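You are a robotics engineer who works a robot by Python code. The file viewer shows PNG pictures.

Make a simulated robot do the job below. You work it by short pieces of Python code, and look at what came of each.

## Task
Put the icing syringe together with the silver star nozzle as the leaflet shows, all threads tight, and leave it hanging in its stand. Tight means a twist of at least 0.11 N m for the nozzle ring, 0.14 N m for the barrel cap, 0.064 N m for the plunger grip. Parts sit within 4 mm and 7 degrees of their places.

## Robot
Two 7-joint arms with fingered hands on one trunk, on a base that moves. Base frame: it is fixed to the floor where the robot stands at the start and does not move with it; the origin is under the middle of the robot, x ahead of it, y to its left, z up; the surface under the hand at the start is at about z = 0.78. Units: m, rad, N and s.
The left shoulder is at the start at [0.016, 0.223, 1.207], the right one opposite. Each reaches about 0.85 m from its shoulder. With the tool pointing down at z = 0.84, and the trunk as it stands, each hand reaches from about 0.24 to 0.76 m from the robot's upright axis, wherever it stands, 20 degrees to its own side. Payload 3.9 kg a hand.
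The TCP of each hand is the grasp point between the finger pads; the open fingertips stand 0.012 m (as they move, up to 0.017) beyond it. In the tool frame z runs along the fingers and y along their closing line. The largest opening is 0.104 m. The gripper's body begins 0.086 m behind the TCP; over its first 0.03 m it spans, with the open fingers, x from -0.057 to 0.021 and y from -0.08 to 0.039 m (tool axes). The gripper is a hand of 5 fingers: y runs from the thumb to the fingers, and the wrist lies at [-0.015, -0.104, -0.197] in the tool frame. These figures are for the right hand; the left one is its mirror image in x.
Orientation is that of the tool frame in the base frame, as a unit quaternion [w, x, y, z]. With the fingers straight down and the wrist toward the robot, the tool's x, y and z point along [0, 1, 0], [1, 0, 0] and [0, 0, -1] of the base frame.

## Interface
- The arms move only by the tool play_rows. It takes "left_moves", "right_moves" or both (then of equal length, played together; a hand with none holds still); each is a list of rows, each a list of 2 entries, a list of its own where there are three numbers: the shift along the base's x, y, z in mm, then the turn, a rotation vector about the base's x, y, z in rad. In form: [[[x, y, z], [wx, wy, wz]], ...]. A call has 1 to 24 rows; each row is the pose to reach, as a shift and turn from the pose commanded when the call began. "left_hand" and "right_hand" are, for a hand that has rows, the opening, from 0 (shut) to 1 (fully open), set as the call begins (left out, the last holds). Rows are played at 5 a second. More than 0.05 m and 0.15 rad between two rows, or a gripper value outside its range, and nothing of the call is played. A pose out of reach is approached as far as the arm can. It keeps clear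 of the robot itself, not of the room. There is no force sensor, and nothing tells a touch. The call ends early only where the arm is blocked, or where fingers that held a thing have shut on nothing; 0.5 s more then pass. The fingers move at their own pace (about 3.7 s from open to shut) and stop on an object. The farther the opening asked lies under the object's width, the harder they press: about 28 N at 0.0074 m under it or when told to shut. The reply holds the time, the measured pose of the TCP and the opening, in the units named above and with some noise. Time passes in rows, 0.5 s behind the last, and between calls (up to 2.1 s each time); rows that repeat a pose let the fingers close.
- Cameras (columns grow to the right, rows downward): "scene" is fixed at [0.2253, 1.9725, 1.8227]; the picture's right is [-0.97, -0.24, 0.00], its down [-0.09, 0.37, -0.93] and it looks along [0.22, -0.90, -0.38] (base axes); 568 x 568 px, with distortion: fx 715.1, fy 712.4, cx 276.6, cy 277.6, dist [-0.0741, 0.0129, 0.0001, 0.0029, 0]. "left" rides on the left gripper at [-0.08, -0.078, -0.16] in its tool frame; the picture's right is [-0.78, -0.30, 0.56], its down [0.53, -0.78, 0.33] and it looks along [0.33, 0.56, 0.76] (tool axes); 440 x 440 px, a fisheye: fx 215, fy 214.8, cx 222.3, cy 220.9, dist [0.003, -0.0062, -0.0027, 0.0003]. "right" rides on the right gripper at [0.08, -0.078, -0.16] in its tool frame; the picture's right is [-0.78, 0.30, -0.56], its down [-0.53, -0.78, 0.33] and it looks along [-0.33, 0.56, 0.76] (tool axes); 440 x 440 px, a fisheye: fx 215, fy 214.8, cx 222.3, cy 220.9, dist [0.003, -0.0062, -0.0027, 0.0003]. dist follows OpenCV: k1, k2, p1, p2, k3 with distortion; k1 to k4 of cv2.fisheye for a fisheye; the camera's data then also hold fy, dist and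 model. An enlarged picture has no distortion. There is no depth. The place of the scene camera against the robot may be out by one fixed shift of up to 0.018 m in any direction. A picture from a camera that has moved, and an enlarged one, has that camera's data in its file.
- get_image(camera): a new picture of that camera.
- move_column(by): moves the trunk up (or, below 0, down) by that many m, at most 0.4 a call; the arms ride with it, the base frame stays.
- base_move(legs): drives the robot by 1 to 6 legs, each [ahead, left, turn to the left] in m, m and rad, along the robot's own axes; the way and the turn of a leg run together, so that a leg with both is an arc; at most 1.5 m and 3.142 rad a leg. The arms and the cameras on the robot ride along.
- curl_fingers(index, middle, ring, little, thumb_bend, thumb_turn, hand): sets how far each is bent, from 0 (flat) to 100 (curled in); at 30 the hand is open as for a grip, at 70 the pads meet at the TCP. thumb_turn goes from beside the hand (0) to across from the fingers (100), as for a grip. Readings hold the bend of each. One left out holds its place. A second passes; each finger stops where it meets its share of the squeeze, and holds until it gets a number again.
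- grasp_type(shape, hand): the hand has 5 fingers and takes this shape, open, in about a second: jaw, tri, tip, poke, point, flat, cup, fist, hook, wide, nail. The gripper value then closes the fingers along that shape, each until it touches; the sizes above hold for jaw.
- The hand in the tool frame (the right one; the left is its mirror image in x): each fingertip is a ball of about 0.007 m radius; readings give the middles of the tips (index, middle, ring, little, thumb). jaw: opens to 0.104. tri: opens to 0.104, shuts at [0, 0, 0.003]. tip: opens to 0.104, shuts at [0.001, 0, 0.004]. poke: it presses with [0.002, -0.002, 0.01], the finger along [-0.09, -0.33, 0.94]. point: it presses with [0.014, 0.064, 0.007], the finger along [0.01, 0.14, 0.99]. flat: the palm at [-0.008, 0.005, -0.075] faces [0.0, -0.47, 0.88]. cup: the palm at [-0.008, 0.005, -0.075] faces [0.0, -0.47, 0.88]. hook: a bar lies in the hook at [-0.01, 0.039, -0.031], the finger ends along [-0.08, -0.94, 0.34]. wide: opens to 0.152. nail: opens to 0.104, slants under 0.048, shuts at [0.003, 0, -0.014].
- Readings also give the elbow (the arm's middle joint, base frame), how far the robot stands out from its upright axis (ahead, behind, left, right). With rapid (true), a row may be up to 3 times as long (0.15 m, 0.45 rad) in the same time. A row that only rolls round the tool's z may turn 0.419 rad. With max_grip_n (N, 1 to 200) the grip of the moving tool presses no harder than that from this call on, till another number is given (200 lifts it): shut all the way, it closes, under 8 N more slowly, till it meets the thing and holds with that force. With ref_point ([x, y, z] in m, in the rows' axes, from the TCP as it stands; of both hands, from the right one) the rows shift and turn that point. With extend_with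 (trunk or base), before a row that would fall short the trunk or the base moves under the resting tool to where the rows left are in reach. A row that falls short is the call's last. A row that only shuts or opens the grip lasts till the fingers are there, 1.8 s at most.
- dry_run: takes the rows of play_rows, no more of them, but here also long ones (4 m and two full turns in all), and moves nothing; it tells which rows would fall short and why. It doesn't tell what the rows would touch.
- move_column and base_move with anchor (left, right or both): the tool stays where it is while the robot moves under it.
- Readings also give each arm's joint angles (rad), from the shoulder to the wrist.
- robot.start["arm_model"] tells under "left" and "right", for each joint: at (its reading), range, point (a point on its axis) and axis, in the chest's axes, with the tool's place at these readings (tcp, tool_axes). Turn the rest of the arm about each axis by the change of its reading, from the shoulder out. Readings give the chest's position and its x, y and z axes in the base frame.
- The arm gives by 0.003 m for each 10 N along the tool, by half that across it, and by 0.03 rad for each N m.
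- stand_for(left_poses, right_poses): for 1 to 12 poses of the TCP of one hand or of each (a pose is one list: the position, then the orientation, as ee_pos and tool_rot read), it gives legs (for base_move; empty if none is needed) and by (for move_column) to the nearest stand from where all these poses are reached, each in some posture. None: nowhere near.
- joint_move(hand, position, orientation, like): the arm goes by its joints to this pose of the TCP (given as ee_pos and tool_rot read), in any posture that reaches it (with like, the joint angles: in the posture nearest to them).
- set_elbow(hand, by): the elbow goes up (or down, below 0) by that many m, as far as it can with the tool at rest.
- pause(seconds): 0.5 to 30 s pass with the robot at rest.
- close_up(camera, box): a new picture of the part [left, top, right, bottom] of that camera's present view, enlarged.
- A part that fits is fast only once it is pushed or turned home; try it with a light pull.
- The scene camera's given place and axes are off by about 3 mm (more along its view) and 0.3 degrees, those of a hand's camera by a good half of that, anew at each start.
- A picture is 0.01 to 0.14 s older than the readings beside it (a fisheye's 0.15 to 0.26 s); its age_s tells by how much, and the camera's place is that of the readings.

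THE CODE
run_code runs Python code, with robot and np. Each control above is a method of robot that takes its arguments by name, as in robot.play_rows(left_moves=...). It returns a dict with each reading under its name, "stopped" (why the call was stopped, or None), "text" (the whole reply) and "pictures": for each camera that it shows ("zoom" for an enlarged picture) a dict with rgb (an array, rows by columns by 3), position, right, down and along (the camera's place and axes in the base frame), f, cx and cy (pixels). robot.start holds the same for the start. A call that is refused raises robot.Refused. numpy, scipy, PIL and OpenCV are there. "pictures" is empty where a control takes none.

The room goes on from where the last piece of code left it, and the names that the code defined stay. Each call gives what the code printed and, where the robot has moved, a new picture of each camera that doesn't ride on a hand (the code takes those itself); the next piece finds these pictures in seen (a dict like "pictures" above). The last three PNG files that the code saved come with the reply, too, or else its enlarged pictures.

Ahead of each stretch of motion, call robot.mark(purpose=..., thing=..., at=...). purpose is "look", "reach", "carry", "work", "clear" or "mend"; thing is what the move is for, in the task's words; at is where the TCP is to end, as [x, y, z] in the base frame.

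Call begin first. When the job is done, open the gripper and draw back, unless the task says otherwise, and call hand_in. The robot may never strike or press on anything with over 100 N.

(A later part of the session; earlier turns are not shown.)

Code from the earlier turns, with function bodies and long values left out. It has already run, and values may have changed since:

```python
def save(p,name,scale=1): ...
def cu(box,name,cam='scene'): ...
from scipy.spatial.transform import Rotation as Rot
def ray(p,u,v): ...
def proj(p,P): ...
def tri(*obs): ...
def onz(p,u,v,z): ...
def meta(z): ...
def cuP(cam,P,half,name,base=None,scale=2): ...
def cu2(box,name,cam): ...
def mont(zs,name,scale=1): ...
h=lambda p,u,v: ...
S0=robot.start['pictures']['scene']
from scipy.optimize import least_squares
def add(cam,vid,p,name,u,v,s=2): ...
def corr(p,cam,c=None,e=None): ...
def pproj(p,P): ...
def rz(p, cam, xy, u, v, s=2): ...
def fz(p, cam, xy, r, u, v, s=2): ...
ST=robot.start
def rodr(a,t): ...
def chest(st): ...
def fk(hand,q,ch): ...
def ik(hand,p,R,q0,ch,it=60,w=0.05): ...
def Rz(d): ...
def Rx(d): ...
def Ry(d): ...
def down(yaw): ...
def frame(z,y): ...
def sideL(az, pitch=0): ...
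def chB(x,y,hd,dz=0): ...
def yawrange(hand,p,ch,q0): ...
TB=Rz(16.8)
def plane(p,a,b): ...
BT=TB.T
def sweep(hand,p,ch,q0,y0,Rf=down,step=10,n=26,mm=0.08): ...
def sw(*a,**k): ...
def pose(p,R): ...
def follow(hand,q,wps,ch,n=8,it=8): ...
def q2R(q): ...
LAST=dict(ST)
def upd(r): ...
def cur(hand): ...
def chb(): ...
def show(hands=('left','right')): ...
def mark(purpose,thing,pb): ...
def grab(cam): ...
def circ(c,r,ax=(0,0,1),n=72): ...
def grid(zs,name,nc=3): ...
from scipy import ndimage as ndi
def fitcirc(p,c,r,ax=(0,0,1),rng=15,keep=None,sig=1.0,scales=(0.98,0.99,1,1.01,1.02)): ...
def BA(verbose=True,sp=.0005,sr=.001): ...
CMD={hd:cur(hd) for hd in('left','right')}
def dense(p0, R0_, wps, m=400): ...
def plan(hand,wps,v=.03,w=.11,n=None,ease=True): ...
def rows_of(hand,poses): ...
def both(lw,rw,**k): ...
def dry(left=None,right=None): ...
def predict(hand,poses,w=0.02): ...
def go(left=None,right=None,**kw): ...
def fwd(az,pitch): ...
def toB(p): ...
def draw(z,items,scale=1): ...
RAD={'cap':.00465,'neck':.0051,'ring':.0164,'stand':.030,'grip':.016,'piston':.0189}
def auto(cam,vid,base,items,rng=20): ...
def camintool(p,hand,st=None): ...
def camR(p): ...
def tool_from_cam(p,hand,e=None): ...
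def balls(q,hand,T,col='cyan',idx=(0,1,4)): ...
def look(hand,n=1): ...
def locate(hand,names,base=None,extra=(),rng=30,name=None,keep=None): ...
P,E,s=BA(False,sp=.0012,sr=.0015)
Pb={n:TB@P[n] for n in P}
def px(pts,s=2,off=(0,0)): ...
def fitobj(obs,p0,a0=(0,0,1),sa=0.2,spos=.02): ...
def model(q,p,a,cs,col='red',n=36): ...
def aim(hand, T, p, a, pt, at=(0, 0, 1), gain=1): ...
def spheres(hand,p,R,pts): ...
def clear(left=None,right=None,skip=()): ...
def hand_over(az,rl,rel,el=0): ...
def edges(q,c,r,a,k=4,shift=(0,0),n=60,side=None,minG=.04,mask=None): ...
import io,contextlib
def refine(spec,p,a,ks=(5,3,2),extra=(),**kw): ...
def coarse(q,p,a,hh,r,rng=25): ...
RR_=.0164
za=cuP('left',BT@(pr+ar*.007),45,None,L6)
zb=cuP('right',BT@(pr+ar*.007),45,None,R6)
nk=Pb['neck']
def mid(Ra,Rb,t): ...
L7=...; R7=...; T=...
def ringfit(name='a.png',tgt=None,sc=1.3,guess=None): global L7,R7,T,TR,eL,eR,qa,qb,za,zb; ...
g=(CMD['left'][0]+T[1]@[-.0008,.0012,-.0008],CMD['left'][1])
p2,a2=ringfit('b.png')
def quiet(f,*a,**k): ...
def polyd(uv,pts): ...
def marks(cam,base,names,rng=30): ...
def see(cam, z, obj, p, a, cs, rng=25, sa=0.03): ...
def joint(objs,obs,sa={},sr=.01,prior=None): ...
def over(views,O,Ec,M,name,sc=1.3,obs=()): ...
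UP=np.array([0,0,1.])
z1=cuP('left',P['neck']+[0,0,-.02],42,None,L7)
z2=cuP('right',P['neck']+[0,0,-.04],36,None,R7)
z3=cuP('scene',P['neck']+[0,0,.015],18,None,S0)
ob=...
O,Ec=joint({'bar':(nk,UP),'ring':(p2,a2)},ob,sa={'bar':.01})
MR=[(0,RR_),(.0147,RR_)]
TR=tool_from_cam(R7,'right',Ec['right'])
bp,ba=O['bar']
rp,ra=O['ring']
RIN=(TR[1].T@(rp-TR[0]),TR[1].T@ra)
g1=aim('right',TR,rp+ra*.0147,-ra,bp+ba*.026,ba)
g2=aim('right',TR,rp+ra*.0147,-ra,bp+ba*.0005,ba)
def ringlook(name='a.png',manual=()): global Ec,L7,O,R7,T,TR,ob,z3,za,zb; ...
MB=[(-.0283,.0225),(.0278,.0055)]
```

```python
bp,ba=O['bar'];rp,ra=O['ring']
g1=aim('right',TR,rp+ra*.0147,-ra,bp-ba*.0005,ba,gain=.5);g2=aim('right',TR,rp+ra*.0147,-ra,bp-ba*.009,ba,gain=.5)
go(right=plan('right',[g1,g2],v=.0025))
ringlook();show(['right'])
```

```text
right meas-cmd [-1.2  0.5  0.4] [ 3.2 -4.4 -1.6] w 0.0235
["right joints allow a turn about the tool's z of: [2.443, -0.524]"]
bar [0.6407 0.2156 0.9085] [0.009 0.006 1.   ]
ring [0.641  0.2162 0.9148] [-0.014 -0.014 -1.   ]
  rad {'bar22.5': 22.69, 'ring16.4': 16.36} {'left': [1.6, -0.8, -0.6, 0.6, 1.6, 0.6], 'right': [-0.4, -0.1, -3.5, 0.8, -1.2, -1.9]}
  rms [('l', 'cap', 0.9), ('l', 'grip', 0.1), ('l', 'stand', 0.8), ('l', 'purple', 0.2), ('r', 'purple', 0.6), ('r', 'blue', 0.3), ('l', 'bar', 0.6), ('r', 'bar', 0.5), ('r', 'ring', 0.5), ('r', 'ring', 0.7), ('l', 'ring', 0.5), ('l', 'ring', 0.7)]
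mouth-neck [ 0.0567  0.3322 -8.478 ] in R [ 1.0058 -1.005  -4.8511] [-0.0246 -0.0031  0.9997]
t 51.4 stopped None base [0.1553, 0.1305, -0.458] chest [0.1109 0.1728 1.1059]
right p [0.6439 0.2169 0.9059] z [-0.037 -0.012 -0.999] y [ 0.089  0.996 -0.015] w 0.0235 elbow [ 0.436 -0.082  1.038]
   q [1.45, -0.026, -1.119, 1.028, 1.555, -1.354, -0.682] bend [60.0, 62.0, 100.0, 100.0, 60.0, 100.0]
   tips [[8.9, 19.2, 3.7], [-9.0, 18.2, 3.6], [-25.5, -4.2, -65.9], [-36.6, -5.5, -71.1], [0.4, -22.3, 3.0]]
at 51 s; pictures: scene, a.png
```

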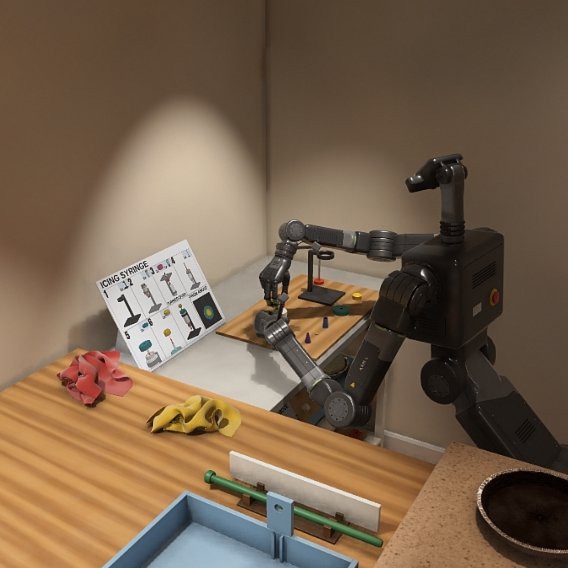

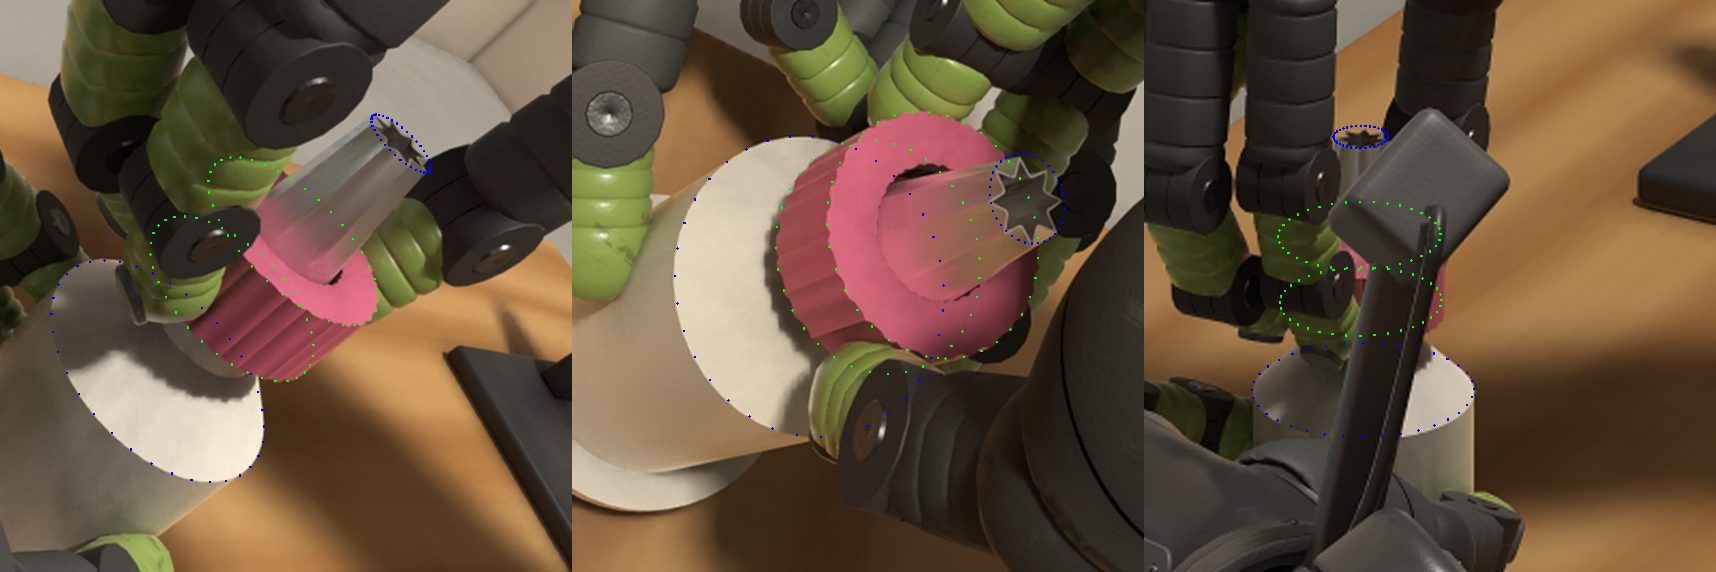

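```python
go(right=plan('right',[(CMD['right'][0]+[-.0001,-.0003,-.003],None)],v=.0015,ease=False))
ringlook();show(['right'])
```

```text
right meas-cmd [-0.8  0.1  2.7] [ 7.1 -4.  -4. ] w 0.0225
["right joints allow a turn about the tool's z of: [2.443, -0.524]"]
bar [0.6404 0.2155 0.9084] [0.007 0.005 1.   ]
ring [0.6403 0.2155 0.9128] [-0.008 -0.007 -1.   ]
  rad {'bar22.5': 22.5, 'ring16.4': 16.37} {'left': [1.6, -0.4, -0.3, 1.2, 2.6, 1.1], 'right': [-1.4, -0.4, -1.9, 0.6, -0.8, -1.9]}
  rms [('l', 'cap', 0.6), ('l', 'grip', 0.3), ('l', 'stand', 0.8), ('l', 'purple', 0.1), ('r', 'purple', 0.2), ('r', 'blue', 0.2), ('l', 'bar', 0.2), ('r', 'bar', 0.4), ('r', 'ring', 0.4), ('r', 'ring', 0.8), ('l', 'ring', 0.5), ('l', 'ring', 0.7)]
mouth-neck [ -0.2291  -0.1017 -10.3373] in R [ 0.9653 -1.2019 -5.6147] [-0.0301  0.0037  0.9995]
t 52.4 stopped None base [0.1553, 0.1305, -0.458] chest [0.1105 0.1727 1.106 ]
right p [0.6442 0.2162 0.9052] z [-0.037 -0.008 -0.999] y [ 0.091  0.996 -0.011] w 0.0225 elbow [ 0.429 -0.083  1.037]
   q [1.447, -0.024, -1.117, 1.03, 1.553, -1.353, -0.684] bend [60.0, 62.0, 100.0, 100.0, 60.0, 100.0]
   tips [[8.9, 19.2, 3.7], [-9.0, 18.2, 3.6], [-25.5, -4.2, -65.9], [-36.6, -5.5, -71.1], [0.4, -22.3, 3.0]]
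at 52 s; pictures: scene, a.png
```

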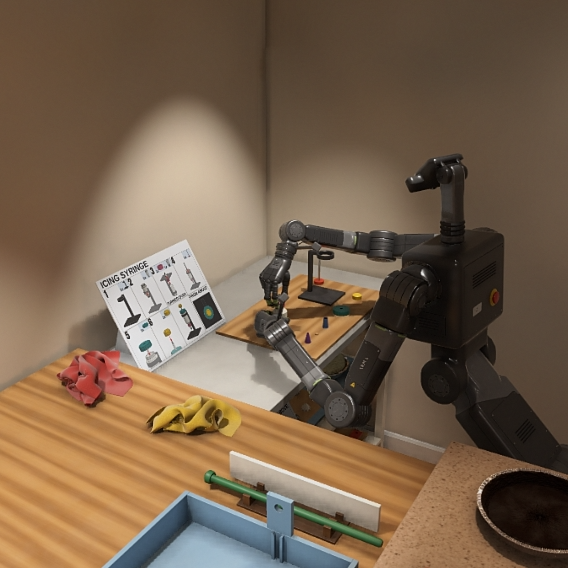

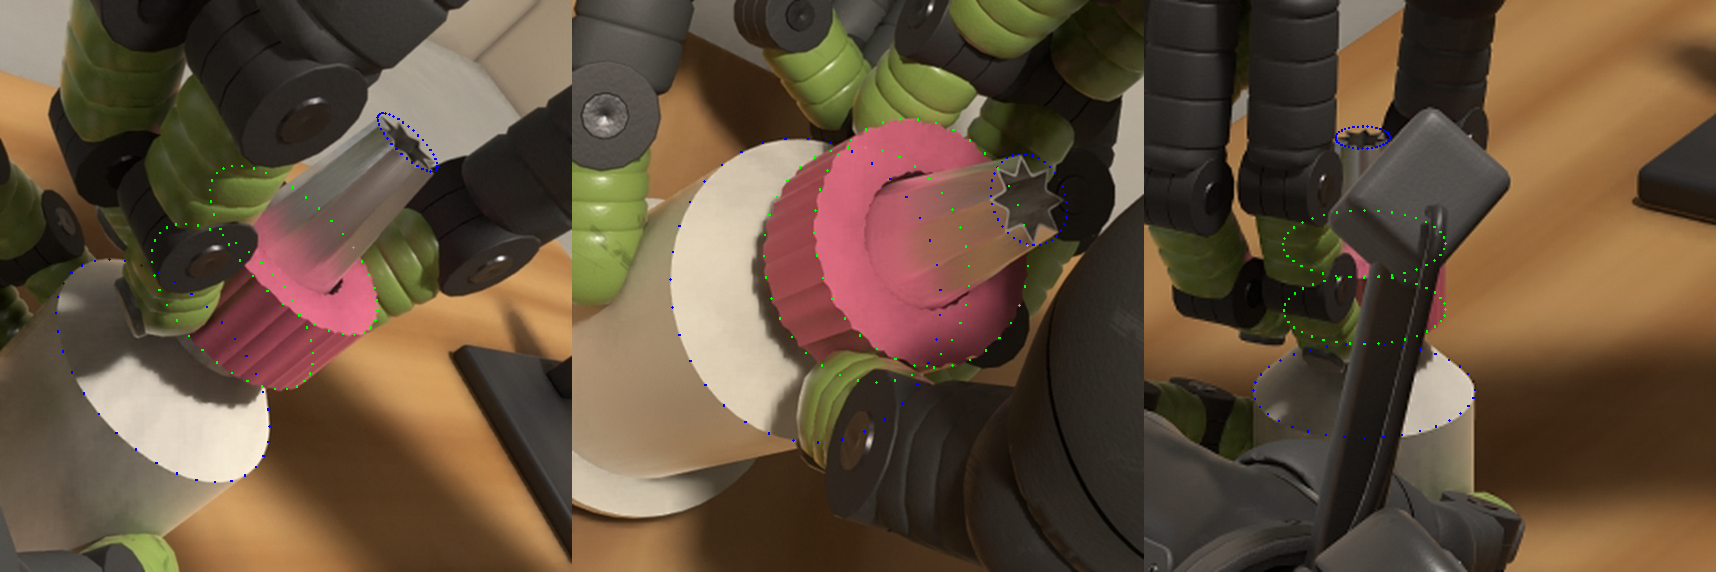

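```python
def twist(hand,c,ax,deg,dz=0,step=.14,start=None,n=None,shift=(0,0,0)):
    p0,R0_=start or CMD[hand];n=n or int(np.ceil(abs(np.radians(deg))/step))+1
    wt=np.ones(n)
    if n>3: wt[0]=.5;wt[-1]=.5
    o=[]
    for s in np.cumsum(wt)/wt.sum():
        Q=rodr(np.array(ax,float),np.radians(deg)*s);o.append((c+Q@(p0-c)+np.array(ax)*dz*s+np.array(shift)*s,Q@R0_))
    return o
bp,ba=O['bar'];rp,ra=O['ring'];RIN=(TR[1].T@(rp-TR[0]),TR[1].T@ra)
cA=CMD['right'][0]+(rp-TR[0]);START=CMD['right']
mv=twist('right',cA,ba,-125,-.0008)
clear(right=mv,skip=('barrel','bnoz','bflange'));dry(right=mv)
q=np.array(LAST['right_joint angles']);SL=spheres('left',*CMD['left'],fk('left',np.array(LAST['left_joint angles']),chb())[2])
for p_,R_ in mv[::2]:
    q,e,m,pts=ik('right',p_,R_,q,chb(),12,0.02);SR=spheres('right',p_,R_,pts);D=np.linalg.norm(SL[:,None,:3]-SR[None,:,:3],axis=2)-SL[:,None,3]-SR[None,:,3]
    print(round(np.degrees(np.arctan2(R_[1,1],R_[0,1]))),round(D.min()*1000),np.unravel_index(D.argmin(),D.shape),q.round(2))
```

```text
{'hands': (21, 0, 1)}
   right n 17 err/margin/travel [0.    0.148 3.005] q [ 1.55 -0.22 -1.42  1.2   0.77 -1.86  1.81]
dry: ['every row is in reach']
81 21 (np.int64(0), np.int64(4)) [ 1.44 -0.01 -1.14  1.05  1.53 -1.32 -0.61]
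65 22 (np.int64(0), np.int64(4)) [ 1.44  0.06 -1.19  1.22  1.39 -1.22 -0.23]
50 22 (np.int64(0), np.int64(3)) [ 1.45  0.09 -1.25  1.35  1.22 -1.18  0.16]
34 25 (np.int64(0), np.int64(3)) [ 1.47  0.09 -1.3   1.43  1.04 -1.23  0.55]
19 32 (np.int64(0), np.int64(3)) [ 1.49  0.06 -1.34  1.47  0.9  -1.34  0.89]
3 34 (np.int64(8), np.int64(8)) [ 1.51  0.01 -1.37  1.46  0.81 -1.48  1.18]
-13 28 (np.int64(8), np.int64(8)) [ 1.53 -0.07 -1.4   1.4   0.77 -1.63  1.44]
-28 36 (np.int64(8), np.int64(8)) [ 1.55 -0.15 -1.42  1.3   0.77 -1.76  1.67]
-40 35 (np.int64(8), np.int64(7)) [ 1.57 -0.22 -1.45  1.2   0.81 -1.84  1.82]
at 52 s; pictures: scene
```

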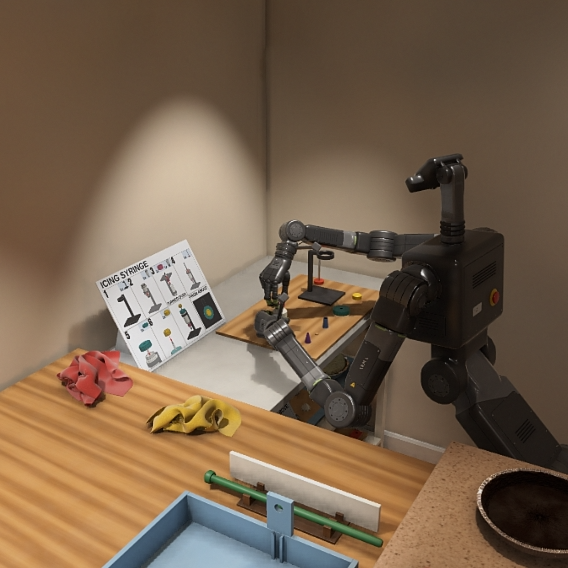

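```python
def fixzoom(hand,box): return robot.close_up(camera=hand,box=box)['pictures']['zoom']
RBOX=[186,230,242,286]
K0=fixzoom('right',RBOX)
mark('work','nozzle ring',mv[-1][0])
go(right=mv)
K1=fixzoom('right',RBOX);mont([K0,K1],'b.png',1.5)
ringlook();show()
```

```text
right meas-cmd [-1.7 -0.   1.9] [-3.5 -5.1 -0.9] w 0.023
["right joints allow a turn about the tool's z of: [0.349, -2.793]"]
bar [0.6414 0.2162 0.9088] [0.007 0.005 1.   ]
ring [0.6416 0.2161 0.9123] [-0.01  -0.005 -1.   ]
  rad {'bar22.5': 22.47, 'ring16.4': 16.36} {'left': [0.5, 1.4, -0.6, 5.4, 3.0, 4.3], 'right': [1.6, 3.8, -1.3, 23.6, -7.8, -13.6]}
  rms [('l', 'cap', 0.2), ('l', 'grip', 0.4), ('l', 'stand', 1.7), ('l', 'purple', 0.1), ('r', 'purple', 0.4), ('r', 'blue', 1.1), ('l', 'bar', 0.2), ('r', 'bar', 0.2), ('r', 'ring', 0.5), ('r', 'ring', 0.7), ('l', 'ring', 0.5), ('l', 'ring', 0.6)]
mouth-neck [ -0.0386  -0.1717 -11.1821] in R [ 0.6952 -1.3621 -5.5712] [-0.0407 -0.007   0.9991]
t 56.3 stopped None base [0.1553, 0.1305, -0.458] chest [0.111  0.1737 1.105 ]
left p [0.6428 0.2192 0.8528] z [ 0.031 -0.94  -0.34 ] y [ 0.999  0.033 -0.001] w 0.0355 elbow [0.264 0.512 0.807]
   q [0.234, 0.447, -0.103, 1.915, 1.107, -0.792, 0.771] bend [56.0, 56.0, 100.0, 100.0, 55.0, 100.0]
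   tips [[-9.1, 25.4, 4.3], [8.4, 25.4, 3.6], [24.6, -5.0, -65.8], [37.0, -6.0, -71.2], [-0.5, -28.0, 3.4]]
right p [0.6428 0.2136 0.9036] z [ 0.01   0.025 -1.   ] y [ 0.765 -0.644 -0.009] w 0.023 elbow [ 0.438 -0.02   1.096]
   q [1.662, -0.216, -1.545, 1.21, 0.937, -1.796, 1.89] bend [61.0, 63.0, 100.0, 100.0, 59.0, 100.0]
   tips [[8.0, 17.6, 4.7], [-8.3, 17.0, 4.3], [-25.5, -4.2, -65.9], [-36.6, -5.5, -71.1], [-0.1, -23.4, 1.9]]
at 56 s; pictures: scene, b.png, a.png
```

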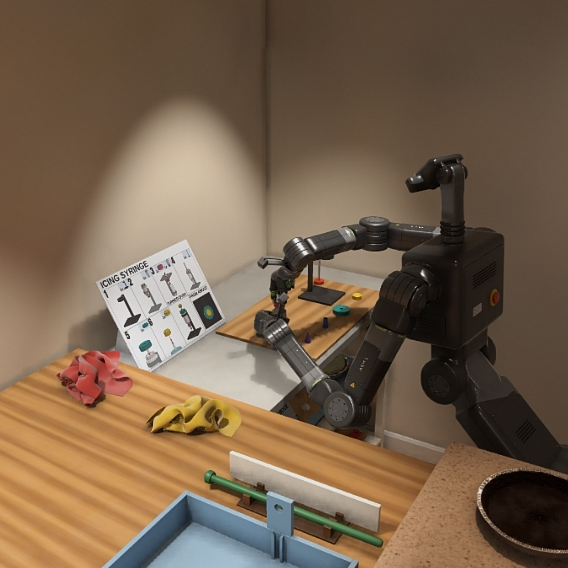

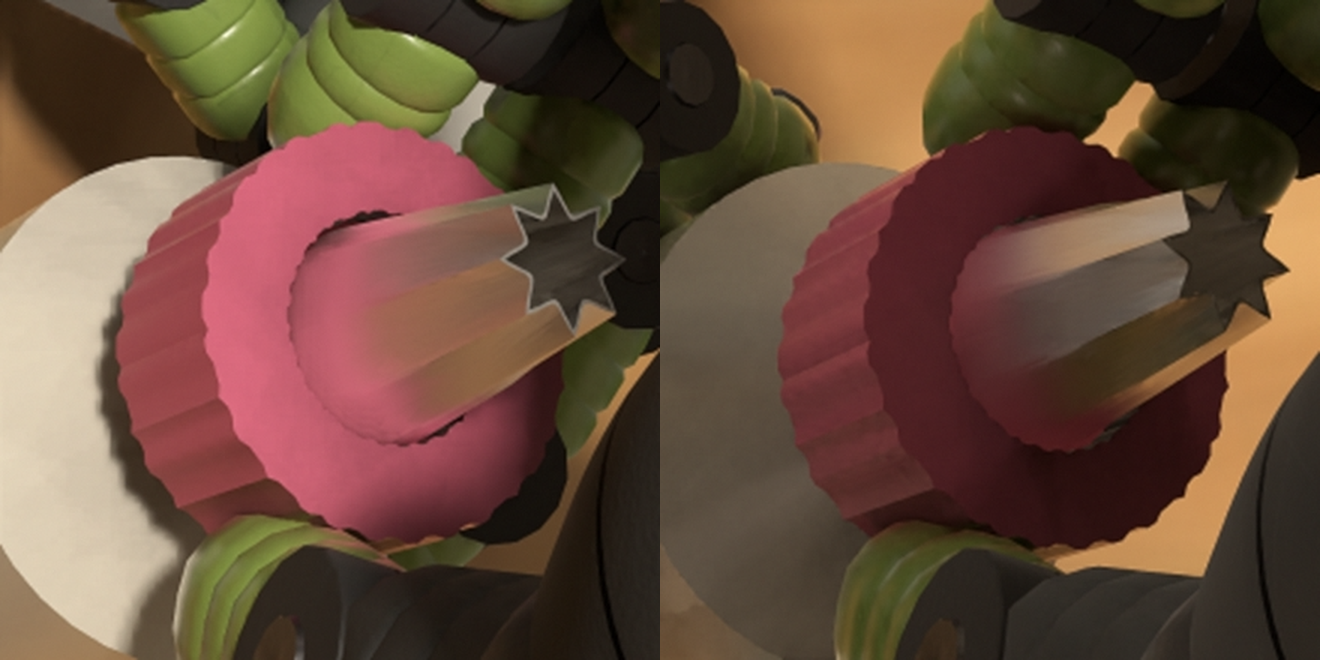

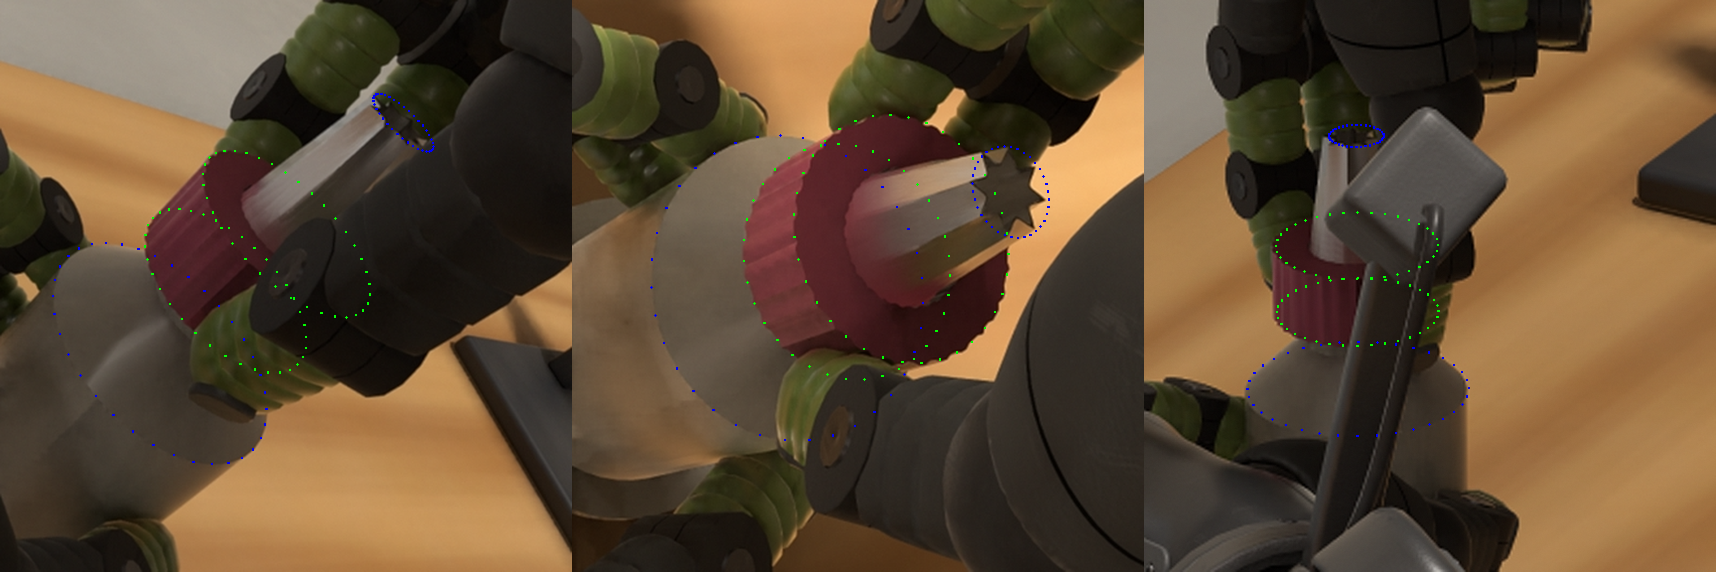

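```python
def rim(hand,z,pin,ain,r,hh=.0147,N=None,k=4):
    # knurl of the top rim, as a function of the angle in the tool frame
    q=toB(corr(z,hand));Tt=tool_from_cam(z,hand);p=Tt[0]+Tt[1]@pin;a=Tt[1]@ain
    p=quiet(coarse,q,p,a,0,r,20);p,a=quiet(refine,[(q,0,r),(q,hh,r,1)],p,a,sa=.02,spos=.003)
    u=Tt[1][:,0]-a*(a@Tt[1][:,0]);u/=np.linalg.norm(u);v=np.cross(a,u)
    th=np.radians(np.arange(0,360,.5));rr=r+np.arange(-.0012,.0012,.00005)
    X=p+rr[:,None,None]*(np.cos(th)[None,:,None]*u+np.sin(th)[None,:,None]*v);uv=pproj(q,X.reshape(-1,3))
    im=np.log(z['rgb'].astype(float)+20);S=np.stack([ndi.map_coordinates(im[...,c],uv[:,::-1].T,order=1).reshape(len(rr),-1) for c in range(3)],2)
    g=np.linalg.norm(ndi.gaussian_filter(S,(1.5,1,0),order=(1,0,0)),axis=2)**3;e=(g*rr[:,None]).sum(0)/g.sum(0)
    e=np.clip(e-ndi.gaussian_filter1d(e,14,mode='wrap'),-.0003,.0003);F=np.fft.rfft(e)
    N=N or 18+int(np.abs(F[18:60]).argmax());ph=-np.degrees(np.angle(F[N]))/N
    print('knurl N',N,'phase',round(ph,2),'amp',round(abs(F[N])/360*1000,3),'in tool',(Tt[1].T@(p-Tt[0])*1000).round(1),(Tt[1].T@a).round(3));return ph,e
k0=rim('right',K0,*RIN,RR_);k1=rim('right',K1,*RIN,RR_)
def ringlook(name='a.png'):
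    global L7,R7,za,zb,z3,O,Ec,TR,T,ob
    L7=grab('left');R7=grab('right');TR=tool_from_cam(R7,'right');bp,ba=O['bar']
    rp=TR[0]+TR[1]@RIN[0];ra=-ba
    za=cuP('left',BT@(bp+[0,0,-.004]),54,None,L7);zb=cuP('right',BT@(bp+[0,0,-.012]),40,None,R7);z3=cuP('scene',BT@(bp+[0,0,.005]),16,None,S0)
    ob=marks('left',L7,['cap','grip','stand'])
    ob+=see('left',za,'bar',bp,ba,[(-.0283,.0225,1)])+see('right',zb,'bar',bp,ba,[(-.0283,.0225,1)])
    ob+=see('right',zb,'ring',rp,ra,[(0,RR_),(.0147,RR_,1)])+see('left',za,'ring',O['ring'][0],ra,[(0,RR_),(.0147,RR_,1)])
    O,Ec=quiet(joint,{'bar':(bp,ba),'ring':(rp,ra)},ob,sa={'bar':.005,'ring':.02},sr=.004)
    if name: over([('left',za),('right',zb),('scene',z3)],O,Ec,{'bar':MB,'ring':MR},name,1)
    TR=tool_from_cam(R7,'right',Ec['right']);T=tool_from_cam(L7,'left',Ec['left'])
    print('bar',O['bar'],'mouth-neck',(O['ring'][0]+O['ring'][1]*.0147-O['bar'][0])*1000,'in R',TR[1].T@(O['ring'][0]-TR[0])*1000)
AX=np.array([.007,.005,1.]);AX/=np.linalg.norm(AX)
def axpose(c,ax,yaw,pin):
    R=frame(-ax,[np.cos(np.radians(yaw)),np.sin(np.radians(yaw)),0]);return c-R@np.array(pin),R
def back(hand,to,step=.145):
    p0,R0_=CMD[hand];d=Rot.from_matrix(to[1]@R0_.T).as_rotvec()
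    if d[2]<0: d=d*(1-2*np.pi/np.linalg.norm(d))
    ang=np.degrees(np.linalg.norm(d));ax=-to[1][:,2];o=twist(hand,p0,ax,ang,step=step);n=len(o)
    fix=Rot.from_matrix(o[-1][1].T@to[1]).as_rotvec()
    return [(p0+(to[0]-p0)*(i+1)/n,R@Rot.from_rotvec(fix*(i+1)/n).as_matrix()) for i,(p,R) in enumerate(o)]
cR=cA+[.0004,.0003,.0007-.00085];RIN=(np.array([.0007,-.0007,-.0045]),np.array([0,0,1.]));TOT=125
def ringstroke(F=12,deg=135,pitch=.0025):
    global cR,TOT,K0,K1
    go(right=[CMD['right']],right_hand=.42)
    go(right=back('right',axpose(cR,AX,95,RIN[0])))
    go(right=[CMD['right']],right_hand=0,max_grip_n=F);t0=np.array(LAST['right_fingertips'])[[0,1,4]]
    K0=fixzoom('right',RBOX)
    go(right=twist('right',cR,AX,-deg,-pitch*deg/360-.0002));cR=cR-AX*pitch*deg/360;TOT+=deg
    K1=fixzoom('right',RBOX);mont([K0,K1],'b.png',1.2)
    rim('right',K0,*RIN,RR_);rim('right',K1,*RIN,RR_);print('total',TOT,'tips',(t0*1000).round(1).tolist(),(np.array(LAST['right_fingertips'])[[0,1,4]]*1000).round(1).tolist())
    ringlook()
if dry(right=back('right',axpose(cR,AX,95,RIN[0]))): ringstroke()
```

```text
knurl N 30 phase 1.82 amp 0.09 in tool [ 0.8 -1.1 -5.4] [-0.026  0.005  1.   ]
knurl N 30 phase 0.66 amp 0.104 in tool [ 0.5 -1.  -5. ] [-0.036 -0.013  0.999]
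dry: ['every row is in reach']
right meas-cmd [-0.8  0.7 -0. ] [-4.6 -3.4 -3.4] w 0.044
["right joints allow a turn about the tool's z of: [0.349, -2.793]"]
right meas-cmd [-1.  -0.3  1.7] [ 7.4  1.6 -4.6] w 0.044
["right joints allow a turn about the tool's z of: [2.618, -0.349]"]
right meas-cmd [-0.7  0.3  1.3] [ 7.   3.6 -6.6] w 0.0264
["right joints allow a turn about the tool's z of: [2.618, -0.349]"]
right meas-cmd [-0.7  0.2  1.7] [-5.  -6.4 -1.7] w 0.0251
["right joints allow a turn about the tool's z of: [0.349, -2.793]"]
knurl N 30 phase 4.11 amp 0.106 in tool [ 0.8 -1.5 -6.1] [-0.001 -0.008  1.   ]
knurl N 30 phase 3.11 amp 0.118 in tool [-0.  -1.7 -5.7] [ 0.002 -0.003  1.   ]
total 260 tips [[9.3, 19.4, 3.5], [-9.4, 16.5, 2.2], [0.6, -22.6, 3.7]] [[9.1, 17.9, 4.0], [-8.6, 14.8, 2.4], [0.3, -23.2, 2.9]]
bar (array([0.641 , 0.2171, 0.9095]), array([0.0052, 0.0053, 1.    ])) mouth-neck [ -0.0043  -0.4009 -12.3007] in R [-0.255  -1.5531 -5.3065]
at 68 s; pictures: scene, b.png, a.png
```

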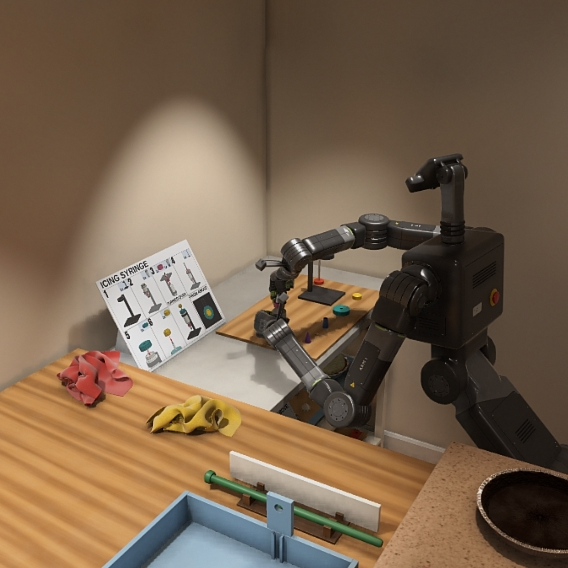

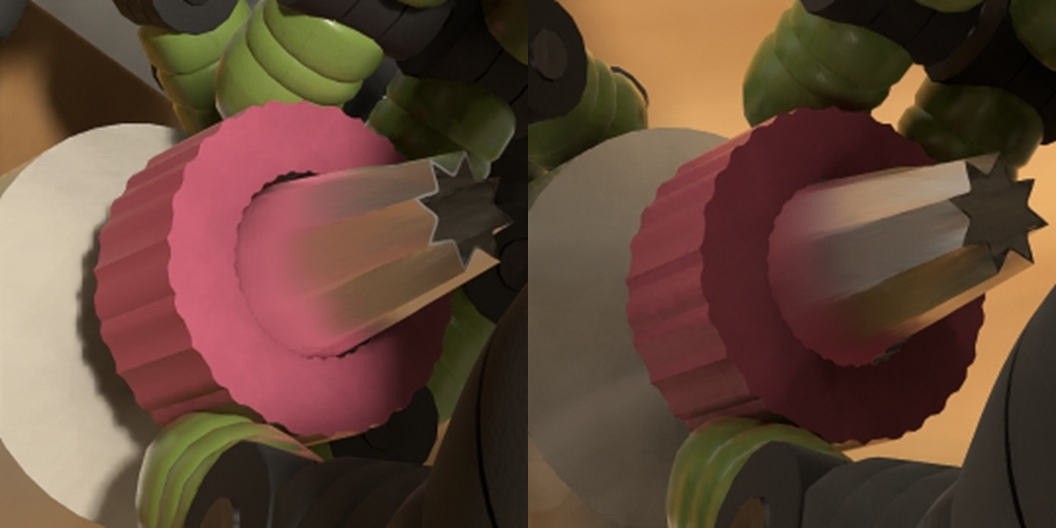

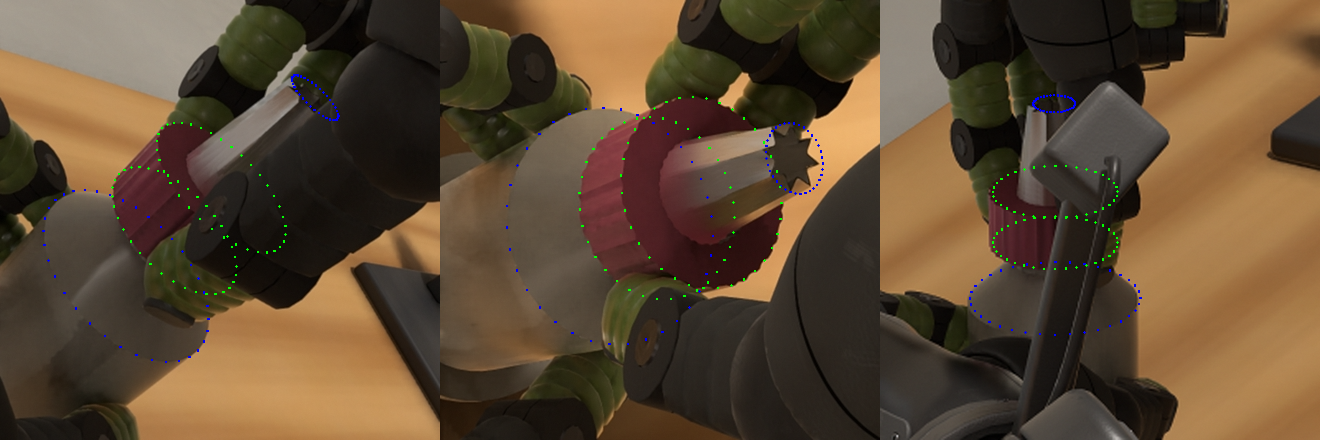

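```python
cR=cR+[0,0,.001]
def go(left=None,right=None,**kw):
    n=len(left or right);nc=-(-n//24);sz=-(-n//nc)
    for i in range(0,n,sz):
        a=dict(kw) if i==0 else {}
        if left: a['left_moves']=rows_of('left',left[i:i+sz])
        if right: a['right_moves']=rows_of('right',right[i:i+sz])
        r=upd(robot.play_rows(**a))
        for hd,ps in(('left',left),('right',right)):
            if ps:
                CMD[hd]=ps[i:i+sz][-1];p,R=cur(hd)
                print(hd[0],'m-c',((p-CMD[hd][0])*1000).round(1),(Rot.from_matrix(R@CMD[hd][1].T).as_rotvec()*1000).round(1),'w',LAST[hd+'_grip_width'],'el',(TB@np.array(LAST[hd+'_elbow'])).round(2),r.get(hd+" joints allow a turn about the tool's z of"))
        extra=[l for l in r['text'].split('\n') if l.split(':')[0] not in ST and 'joints allow' not in l]
        if extra: print(extra)
        if r['stopped'] or any('short' in l for l in extra):
            print('STOPPED',r['stopped']);raise RuntimeError('stopped')
    return r
ringstroke(F=14,pitch=.0028)
```

```text
r m-c [-0.6  0.1  1.3] [-4.4 -3.6  0.8] w 0.0443 el [ 0.44 -0.01  1.11] [0.349, -2.793]
r m-c [-1.6  1.1  2. ] [ 6.6  5.5 -2.4] w 0.0442 el [ 0.44 -0.08  1.07] [2.618, -0.349]
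r m-c [-1.4  0.9  1.9] [ 4.7  5.2 -4.6] w 0.026 el [ 0.44 -0.08  1.07] [2.618, -0.349]
r m-c [-1.7  0.4  1.6] [-2.8 -9.7  0.8] w 0.0242 el [ 0.44 -0.01  1.11] [0.349, -2.793]
knurl N 30 phase 5.65 amp 0.112 in tool [ 0.6 -0.4 -4.7] [-0.007 -0.008  1.   ]
knurl N 30 phase 5.12 amp 0.114 in tool [ 0.8 -0.4 -4.6] [-0.021 -0.023  1.   ]
total 395 tips [[8.8, 20.2, 3.9], [-9.6, 18.2, 4.2], [-0.1, -21.8, 2.7]] [[9.5, 18.6, 4.5], [-9.2, 17.0, 2.8], [-1.4, -21.4, 2.0]]
bar (array([0.6426, 0.2183, 0.9102]), array([0.0064, 0.0072, 1.    ])) mouth-neck [  0.1459  -0.517  -13.3319] in R [ 0.4883 -0.1852 -4.2052]
at 79 s; pictures: scene, b.png, a.png
```

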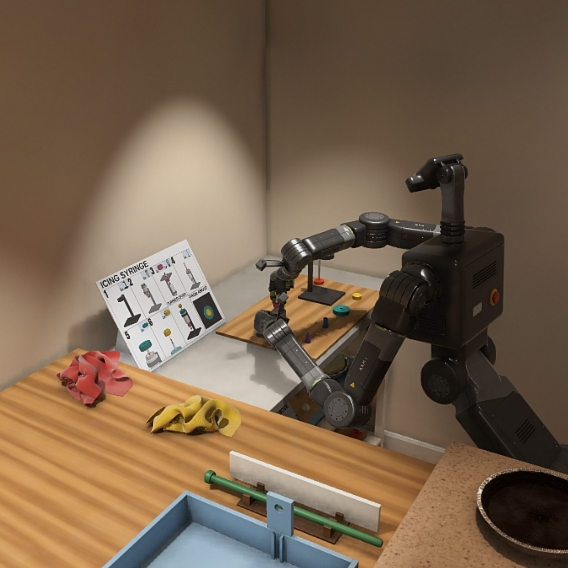

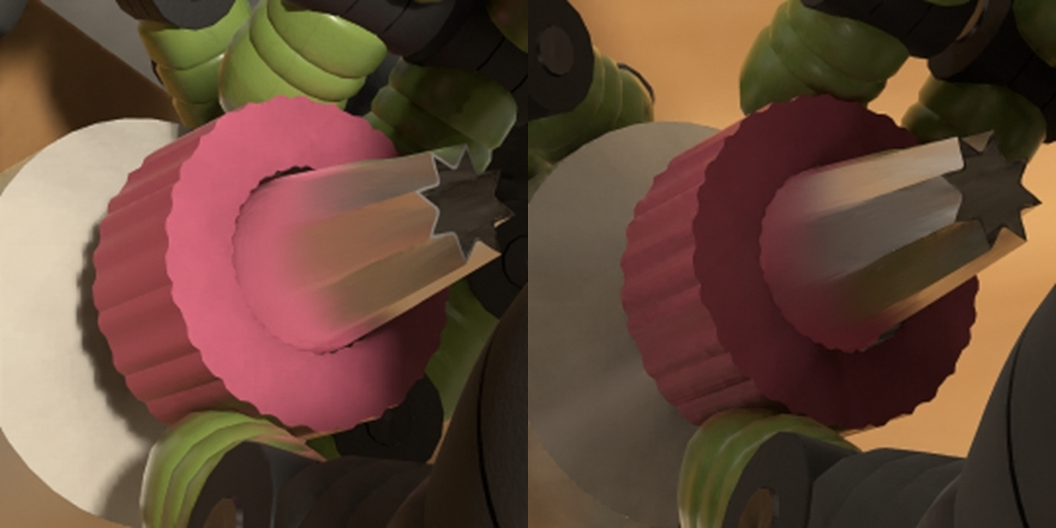

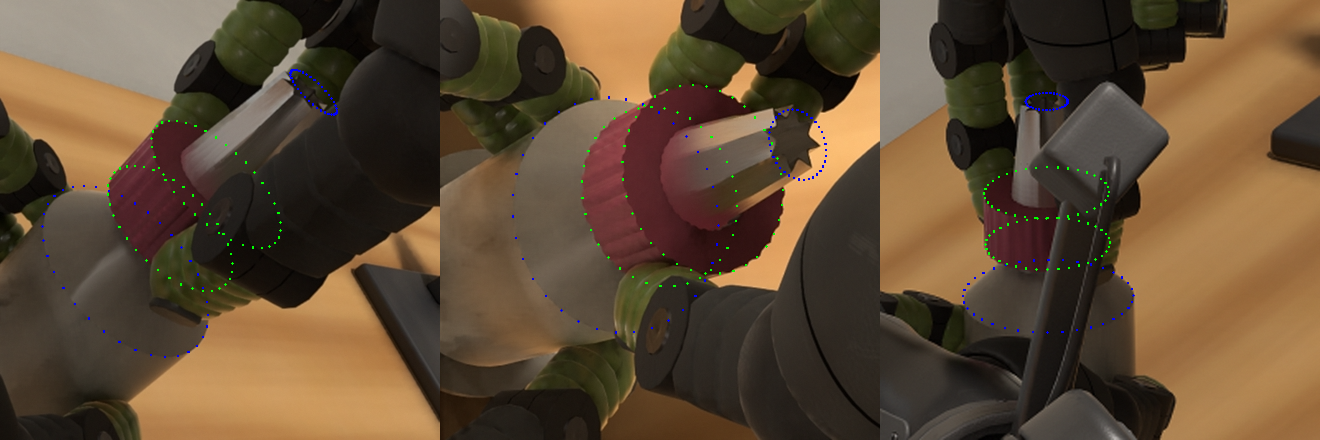

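```python
bp,ba=O['bar']
z1=cuP('left',BT@(bp+[0,0,-.04]),75,None,L7);z2=cuP('right',BT@(bp+[0,0,-.05]),55,None,R7);z4=cuP('scene',BT@(bp+[0,0,-.02]),22,None,S0)
MB2=[(-.0283,.0225),(.0278,.0055),(-.0949,.0225),(-.0949,.029),(-.06,.0225)]
over([('left',z1),('right',z2),('scene',z4)],O,Ec,{'bar':MB2,'ring':MR},'a.png',1.4)
show();print(T[1].T@(bp-ba*.055-T[0])*1000,T[1].T@ba,T[0])
```

```text
t 78.9 stopped None base [0.1553, 0.1305, -0.458] chest [0.11   0.1731 1.1061]
left p [0.6425 0.2198 0.8546] z [ 0.032 -0.94  -0.339] y [ 0.999  0.035 -0.002] w 0.035 elbow [0.268 0.514 0.81 ]
   q [0.232, 0.447, -0.105, 1.913, 1.108, -0.791, 0.768] bend [55.0, 55.0, 100.0, 100.0, 55.0, 100.0]
   tips [[-9.1, 26.3, 4.5], [9.1, 25.8, 4.5], [25.9, -3.5, -65.2], [37.0, -6.0, -71.2], [-0.6, -27.3, 3.3]]
right p [0.6429 0.2147 0.904 ] z [ 0.003 -0.008 -1.   ] y [ 0.767 -0.642  0.007] w 0.0242 elbow [ 0.437 -0.011  1.114]
   q [1.707, -0.244, -1.614, 1.173, 1.007, -1.77, 1.892] bend [61.0, 63.0, 100.0, 100.0, 59.0, 100.0]
   tips [[9.5, 18.6, 4.5], [-9.2, 17.0, 2.8], [-24.5, -5.1, -64.8], [-37.7, -4.5, -71.4], [-1.4, -21.4, 2.0]]
[-0.2115 -1.7077  0.0471] [-0.9383  0.0061 -0.3458] [0.6439 0.2181 0.855 ]
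at 79 s; pictures: a.png
```

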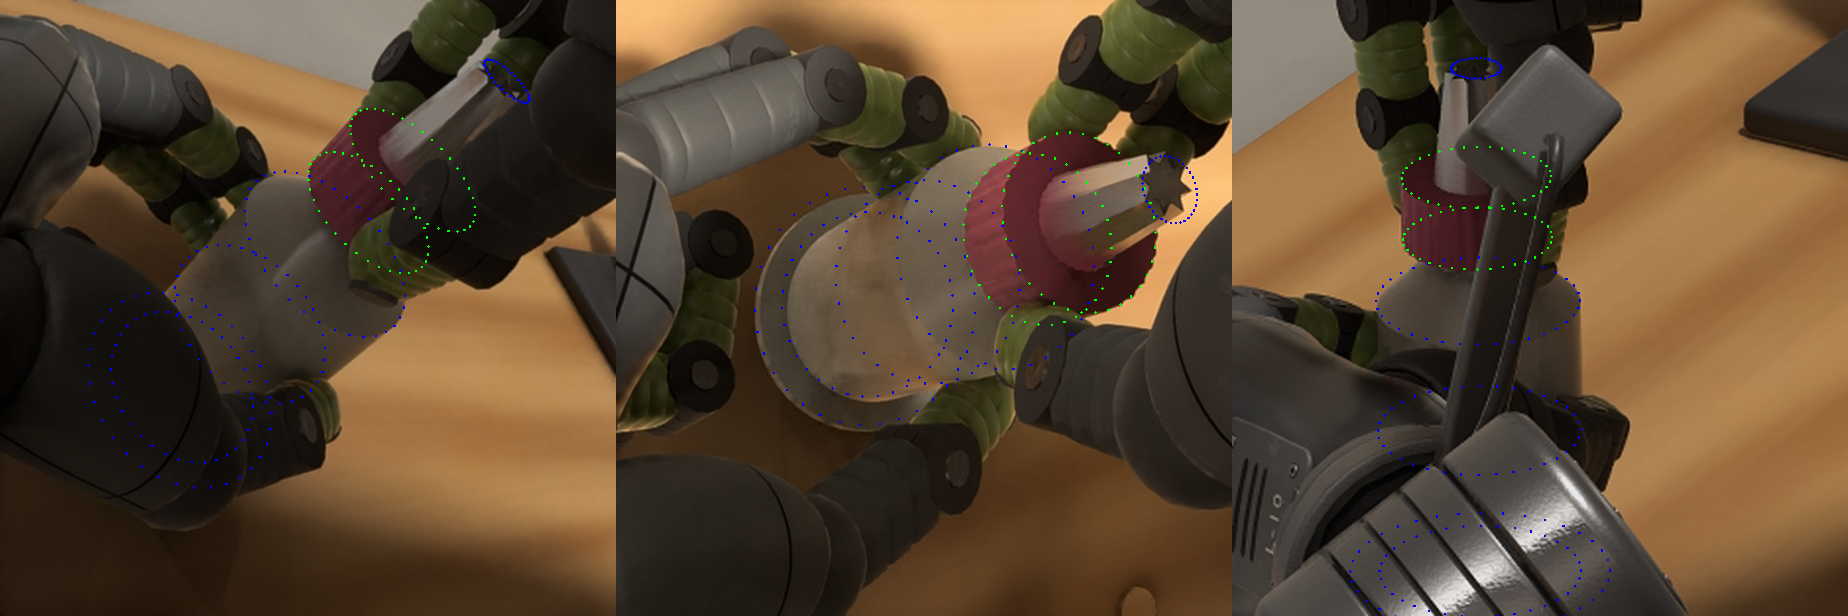

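```python
cR=cR+[.0004,.0006,0]
ringstroke(F=14,pitch=.0028)
```

```text
r m-c [-1.7  0.3 -0.3] [-2.7 -2.5  0.8] w 0.0443 el [ 0.44 -0.01  1.11] [0.349, -2.793]
r m-c [-0.9  1.5  1. ] [ 1.1  2.4 -2.4] w 0.0443 el [ 0.44 -0.08  1.07] [2.618, -0.349]
r m-c [-0.7  1.2  0.8] [-0.4  0.1 -2.4] w 0.0265 el [ 0.44 -0.08  1.07] [2.618, -0.349]
r m-c [-1.7 -0.4  1.2] [-7.2 -3.   2.7] w 0.0237 el [ 0.44 -0.01  1.11] [0.349, -2.793]
knurl N 30 phase -4.23 amp 0.097 in tool [ 0.8 -0.8 -5.2] [ 0.    -0.002  1.   ]
knurl N 30 phase -5.12 amp 0.115 in tool [ 0.4 -1.3 -4.9] [-0.02  -0.006  1.   ]
total 530 tips [[8.0, 20.2, 4.2], [-9.4, 17.0, 4.3], [-0.6, -22.8, 3.0]] [[9.0, 18.3, 4.2], [-9.0, 16.2, 3.9], [-0.6, -23.2, 3.3]]
bar (array([0.6426, 0.2191, 0.9099]), array([0.0081, 0.01  , 0.9999])) mouth-neck [  0.1819  -0.3524 -13.6925] in R [ 0.5221 -1.4475 -5.056 ]
at 90 s; pictures: scene, b.png, a.png
```

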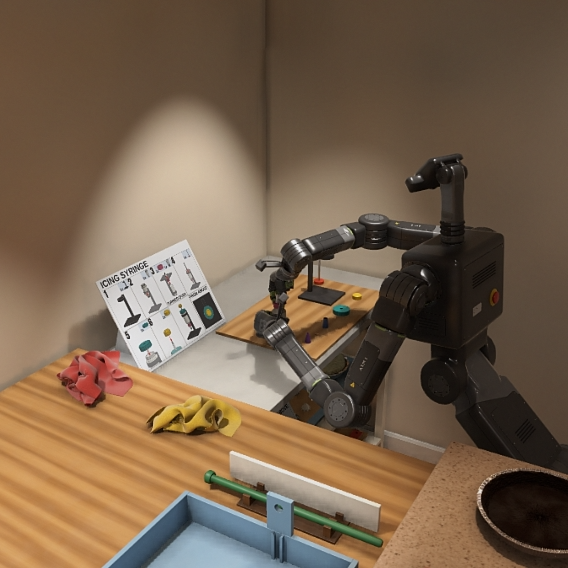

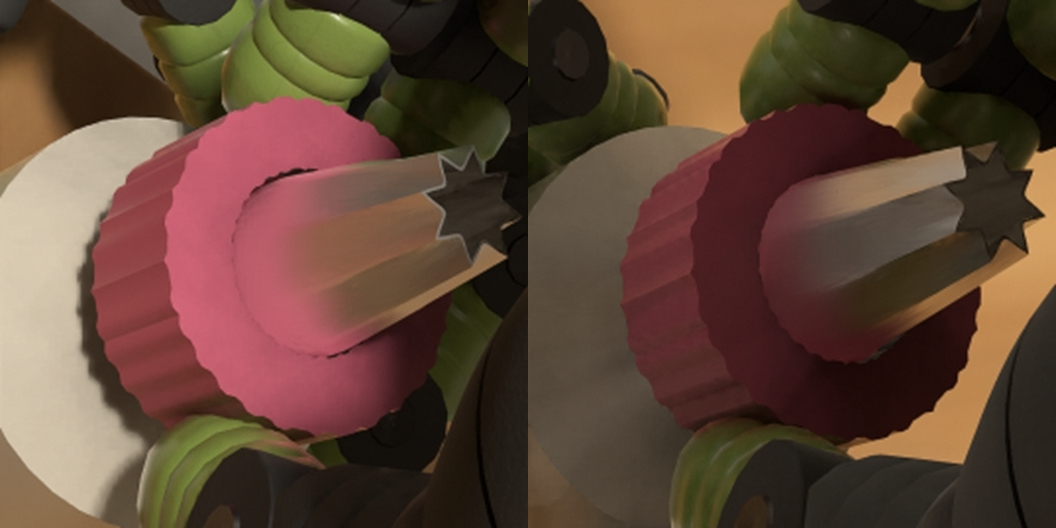

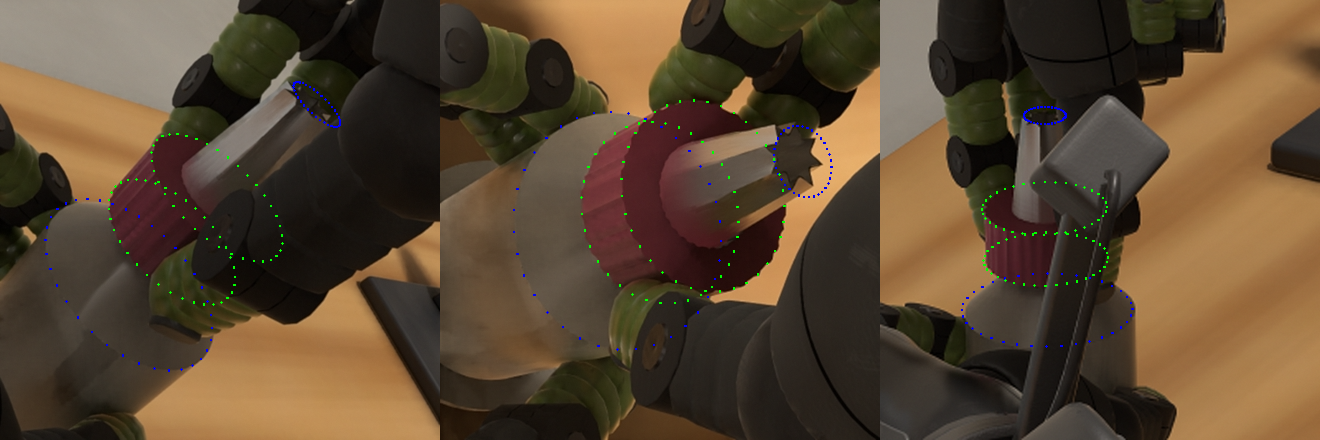

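```python
BBOX=[130,215,220,305]
B0=fixzoom('right',BBOX);LB0=fixzoom('left',[200,200,320,320])
cR=cR+[0,0,.0003]
ringstroke(F=14,pitch=.0015,deg=135)
B1=fixzoom('right',BBOX);LB1=fixzoom('left',[200,200,320,320])
def enh(z,g=4):
    a=z['rgb'].astype(float);m=ndi.gaussian_filter(a,(12,12,0));return np.clip(m*1.2+g*(ndi.gaussian_filter(a,(.8,.8,0))-m),0,255).astype(np.uint8)
grid([enh(B0),enh(B1),enh(LB0),enh(LB1)],'c.png',4)
```

```text
r m-c [-1.1  0.5  0.5] [-7.7  1.4  0.8] w 0.0438 el [ 0.44 -0.01  1.11] [0.349, -2.793]
r m-c [-1.9  1.   0. ] [ 3.8 -1.1 -4.6] w 0.0438 el [ 0.44 -0.08  1.07] [2.618, -0.349]
r m-c [-1.7  1.1 -0.2] [ 3.8 -1.1 -4.6] w 0.0254 el [ 0.44 -0.08  1.07] [2.618, -0.349]
r m-c [-1.2 -1.2  0.3] [-2.7 -2.5 -1.7] w 0.0239 el [ 0.44 -0.01  1.11] [0.349, -2.793]
knurl N 30 phase -2.8 amp 0.131 in tool [-0.1 -1.4 -5.7] [ 0.004 -0.014  1.   ]
knurl N 30 phase -5.37 amp 0.109 in tool [-0.4 -1.8 -5. ] [-0.013  0.001  1.   ]
total 665 tips [[8.2, 18.4, 3.9], [-8.1, 17.8, 4.1], [-0.3, -22.6, 2.8]] [[9.9, 17.1, 3.8], [-9.3, 15.5, 3.9], [-0.3, -22.6, 2.8]]
bar (array([0.642 , 0.2174, 0.9092]), array([0.0078, 0.0114, 0.9999])) mouth-neck [-0.1936  3.239  -6.5735] in R [-0.2277 -2.016  -5.3759]
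at 102 s; pictures: scene, b.png, a.png, c.png
```

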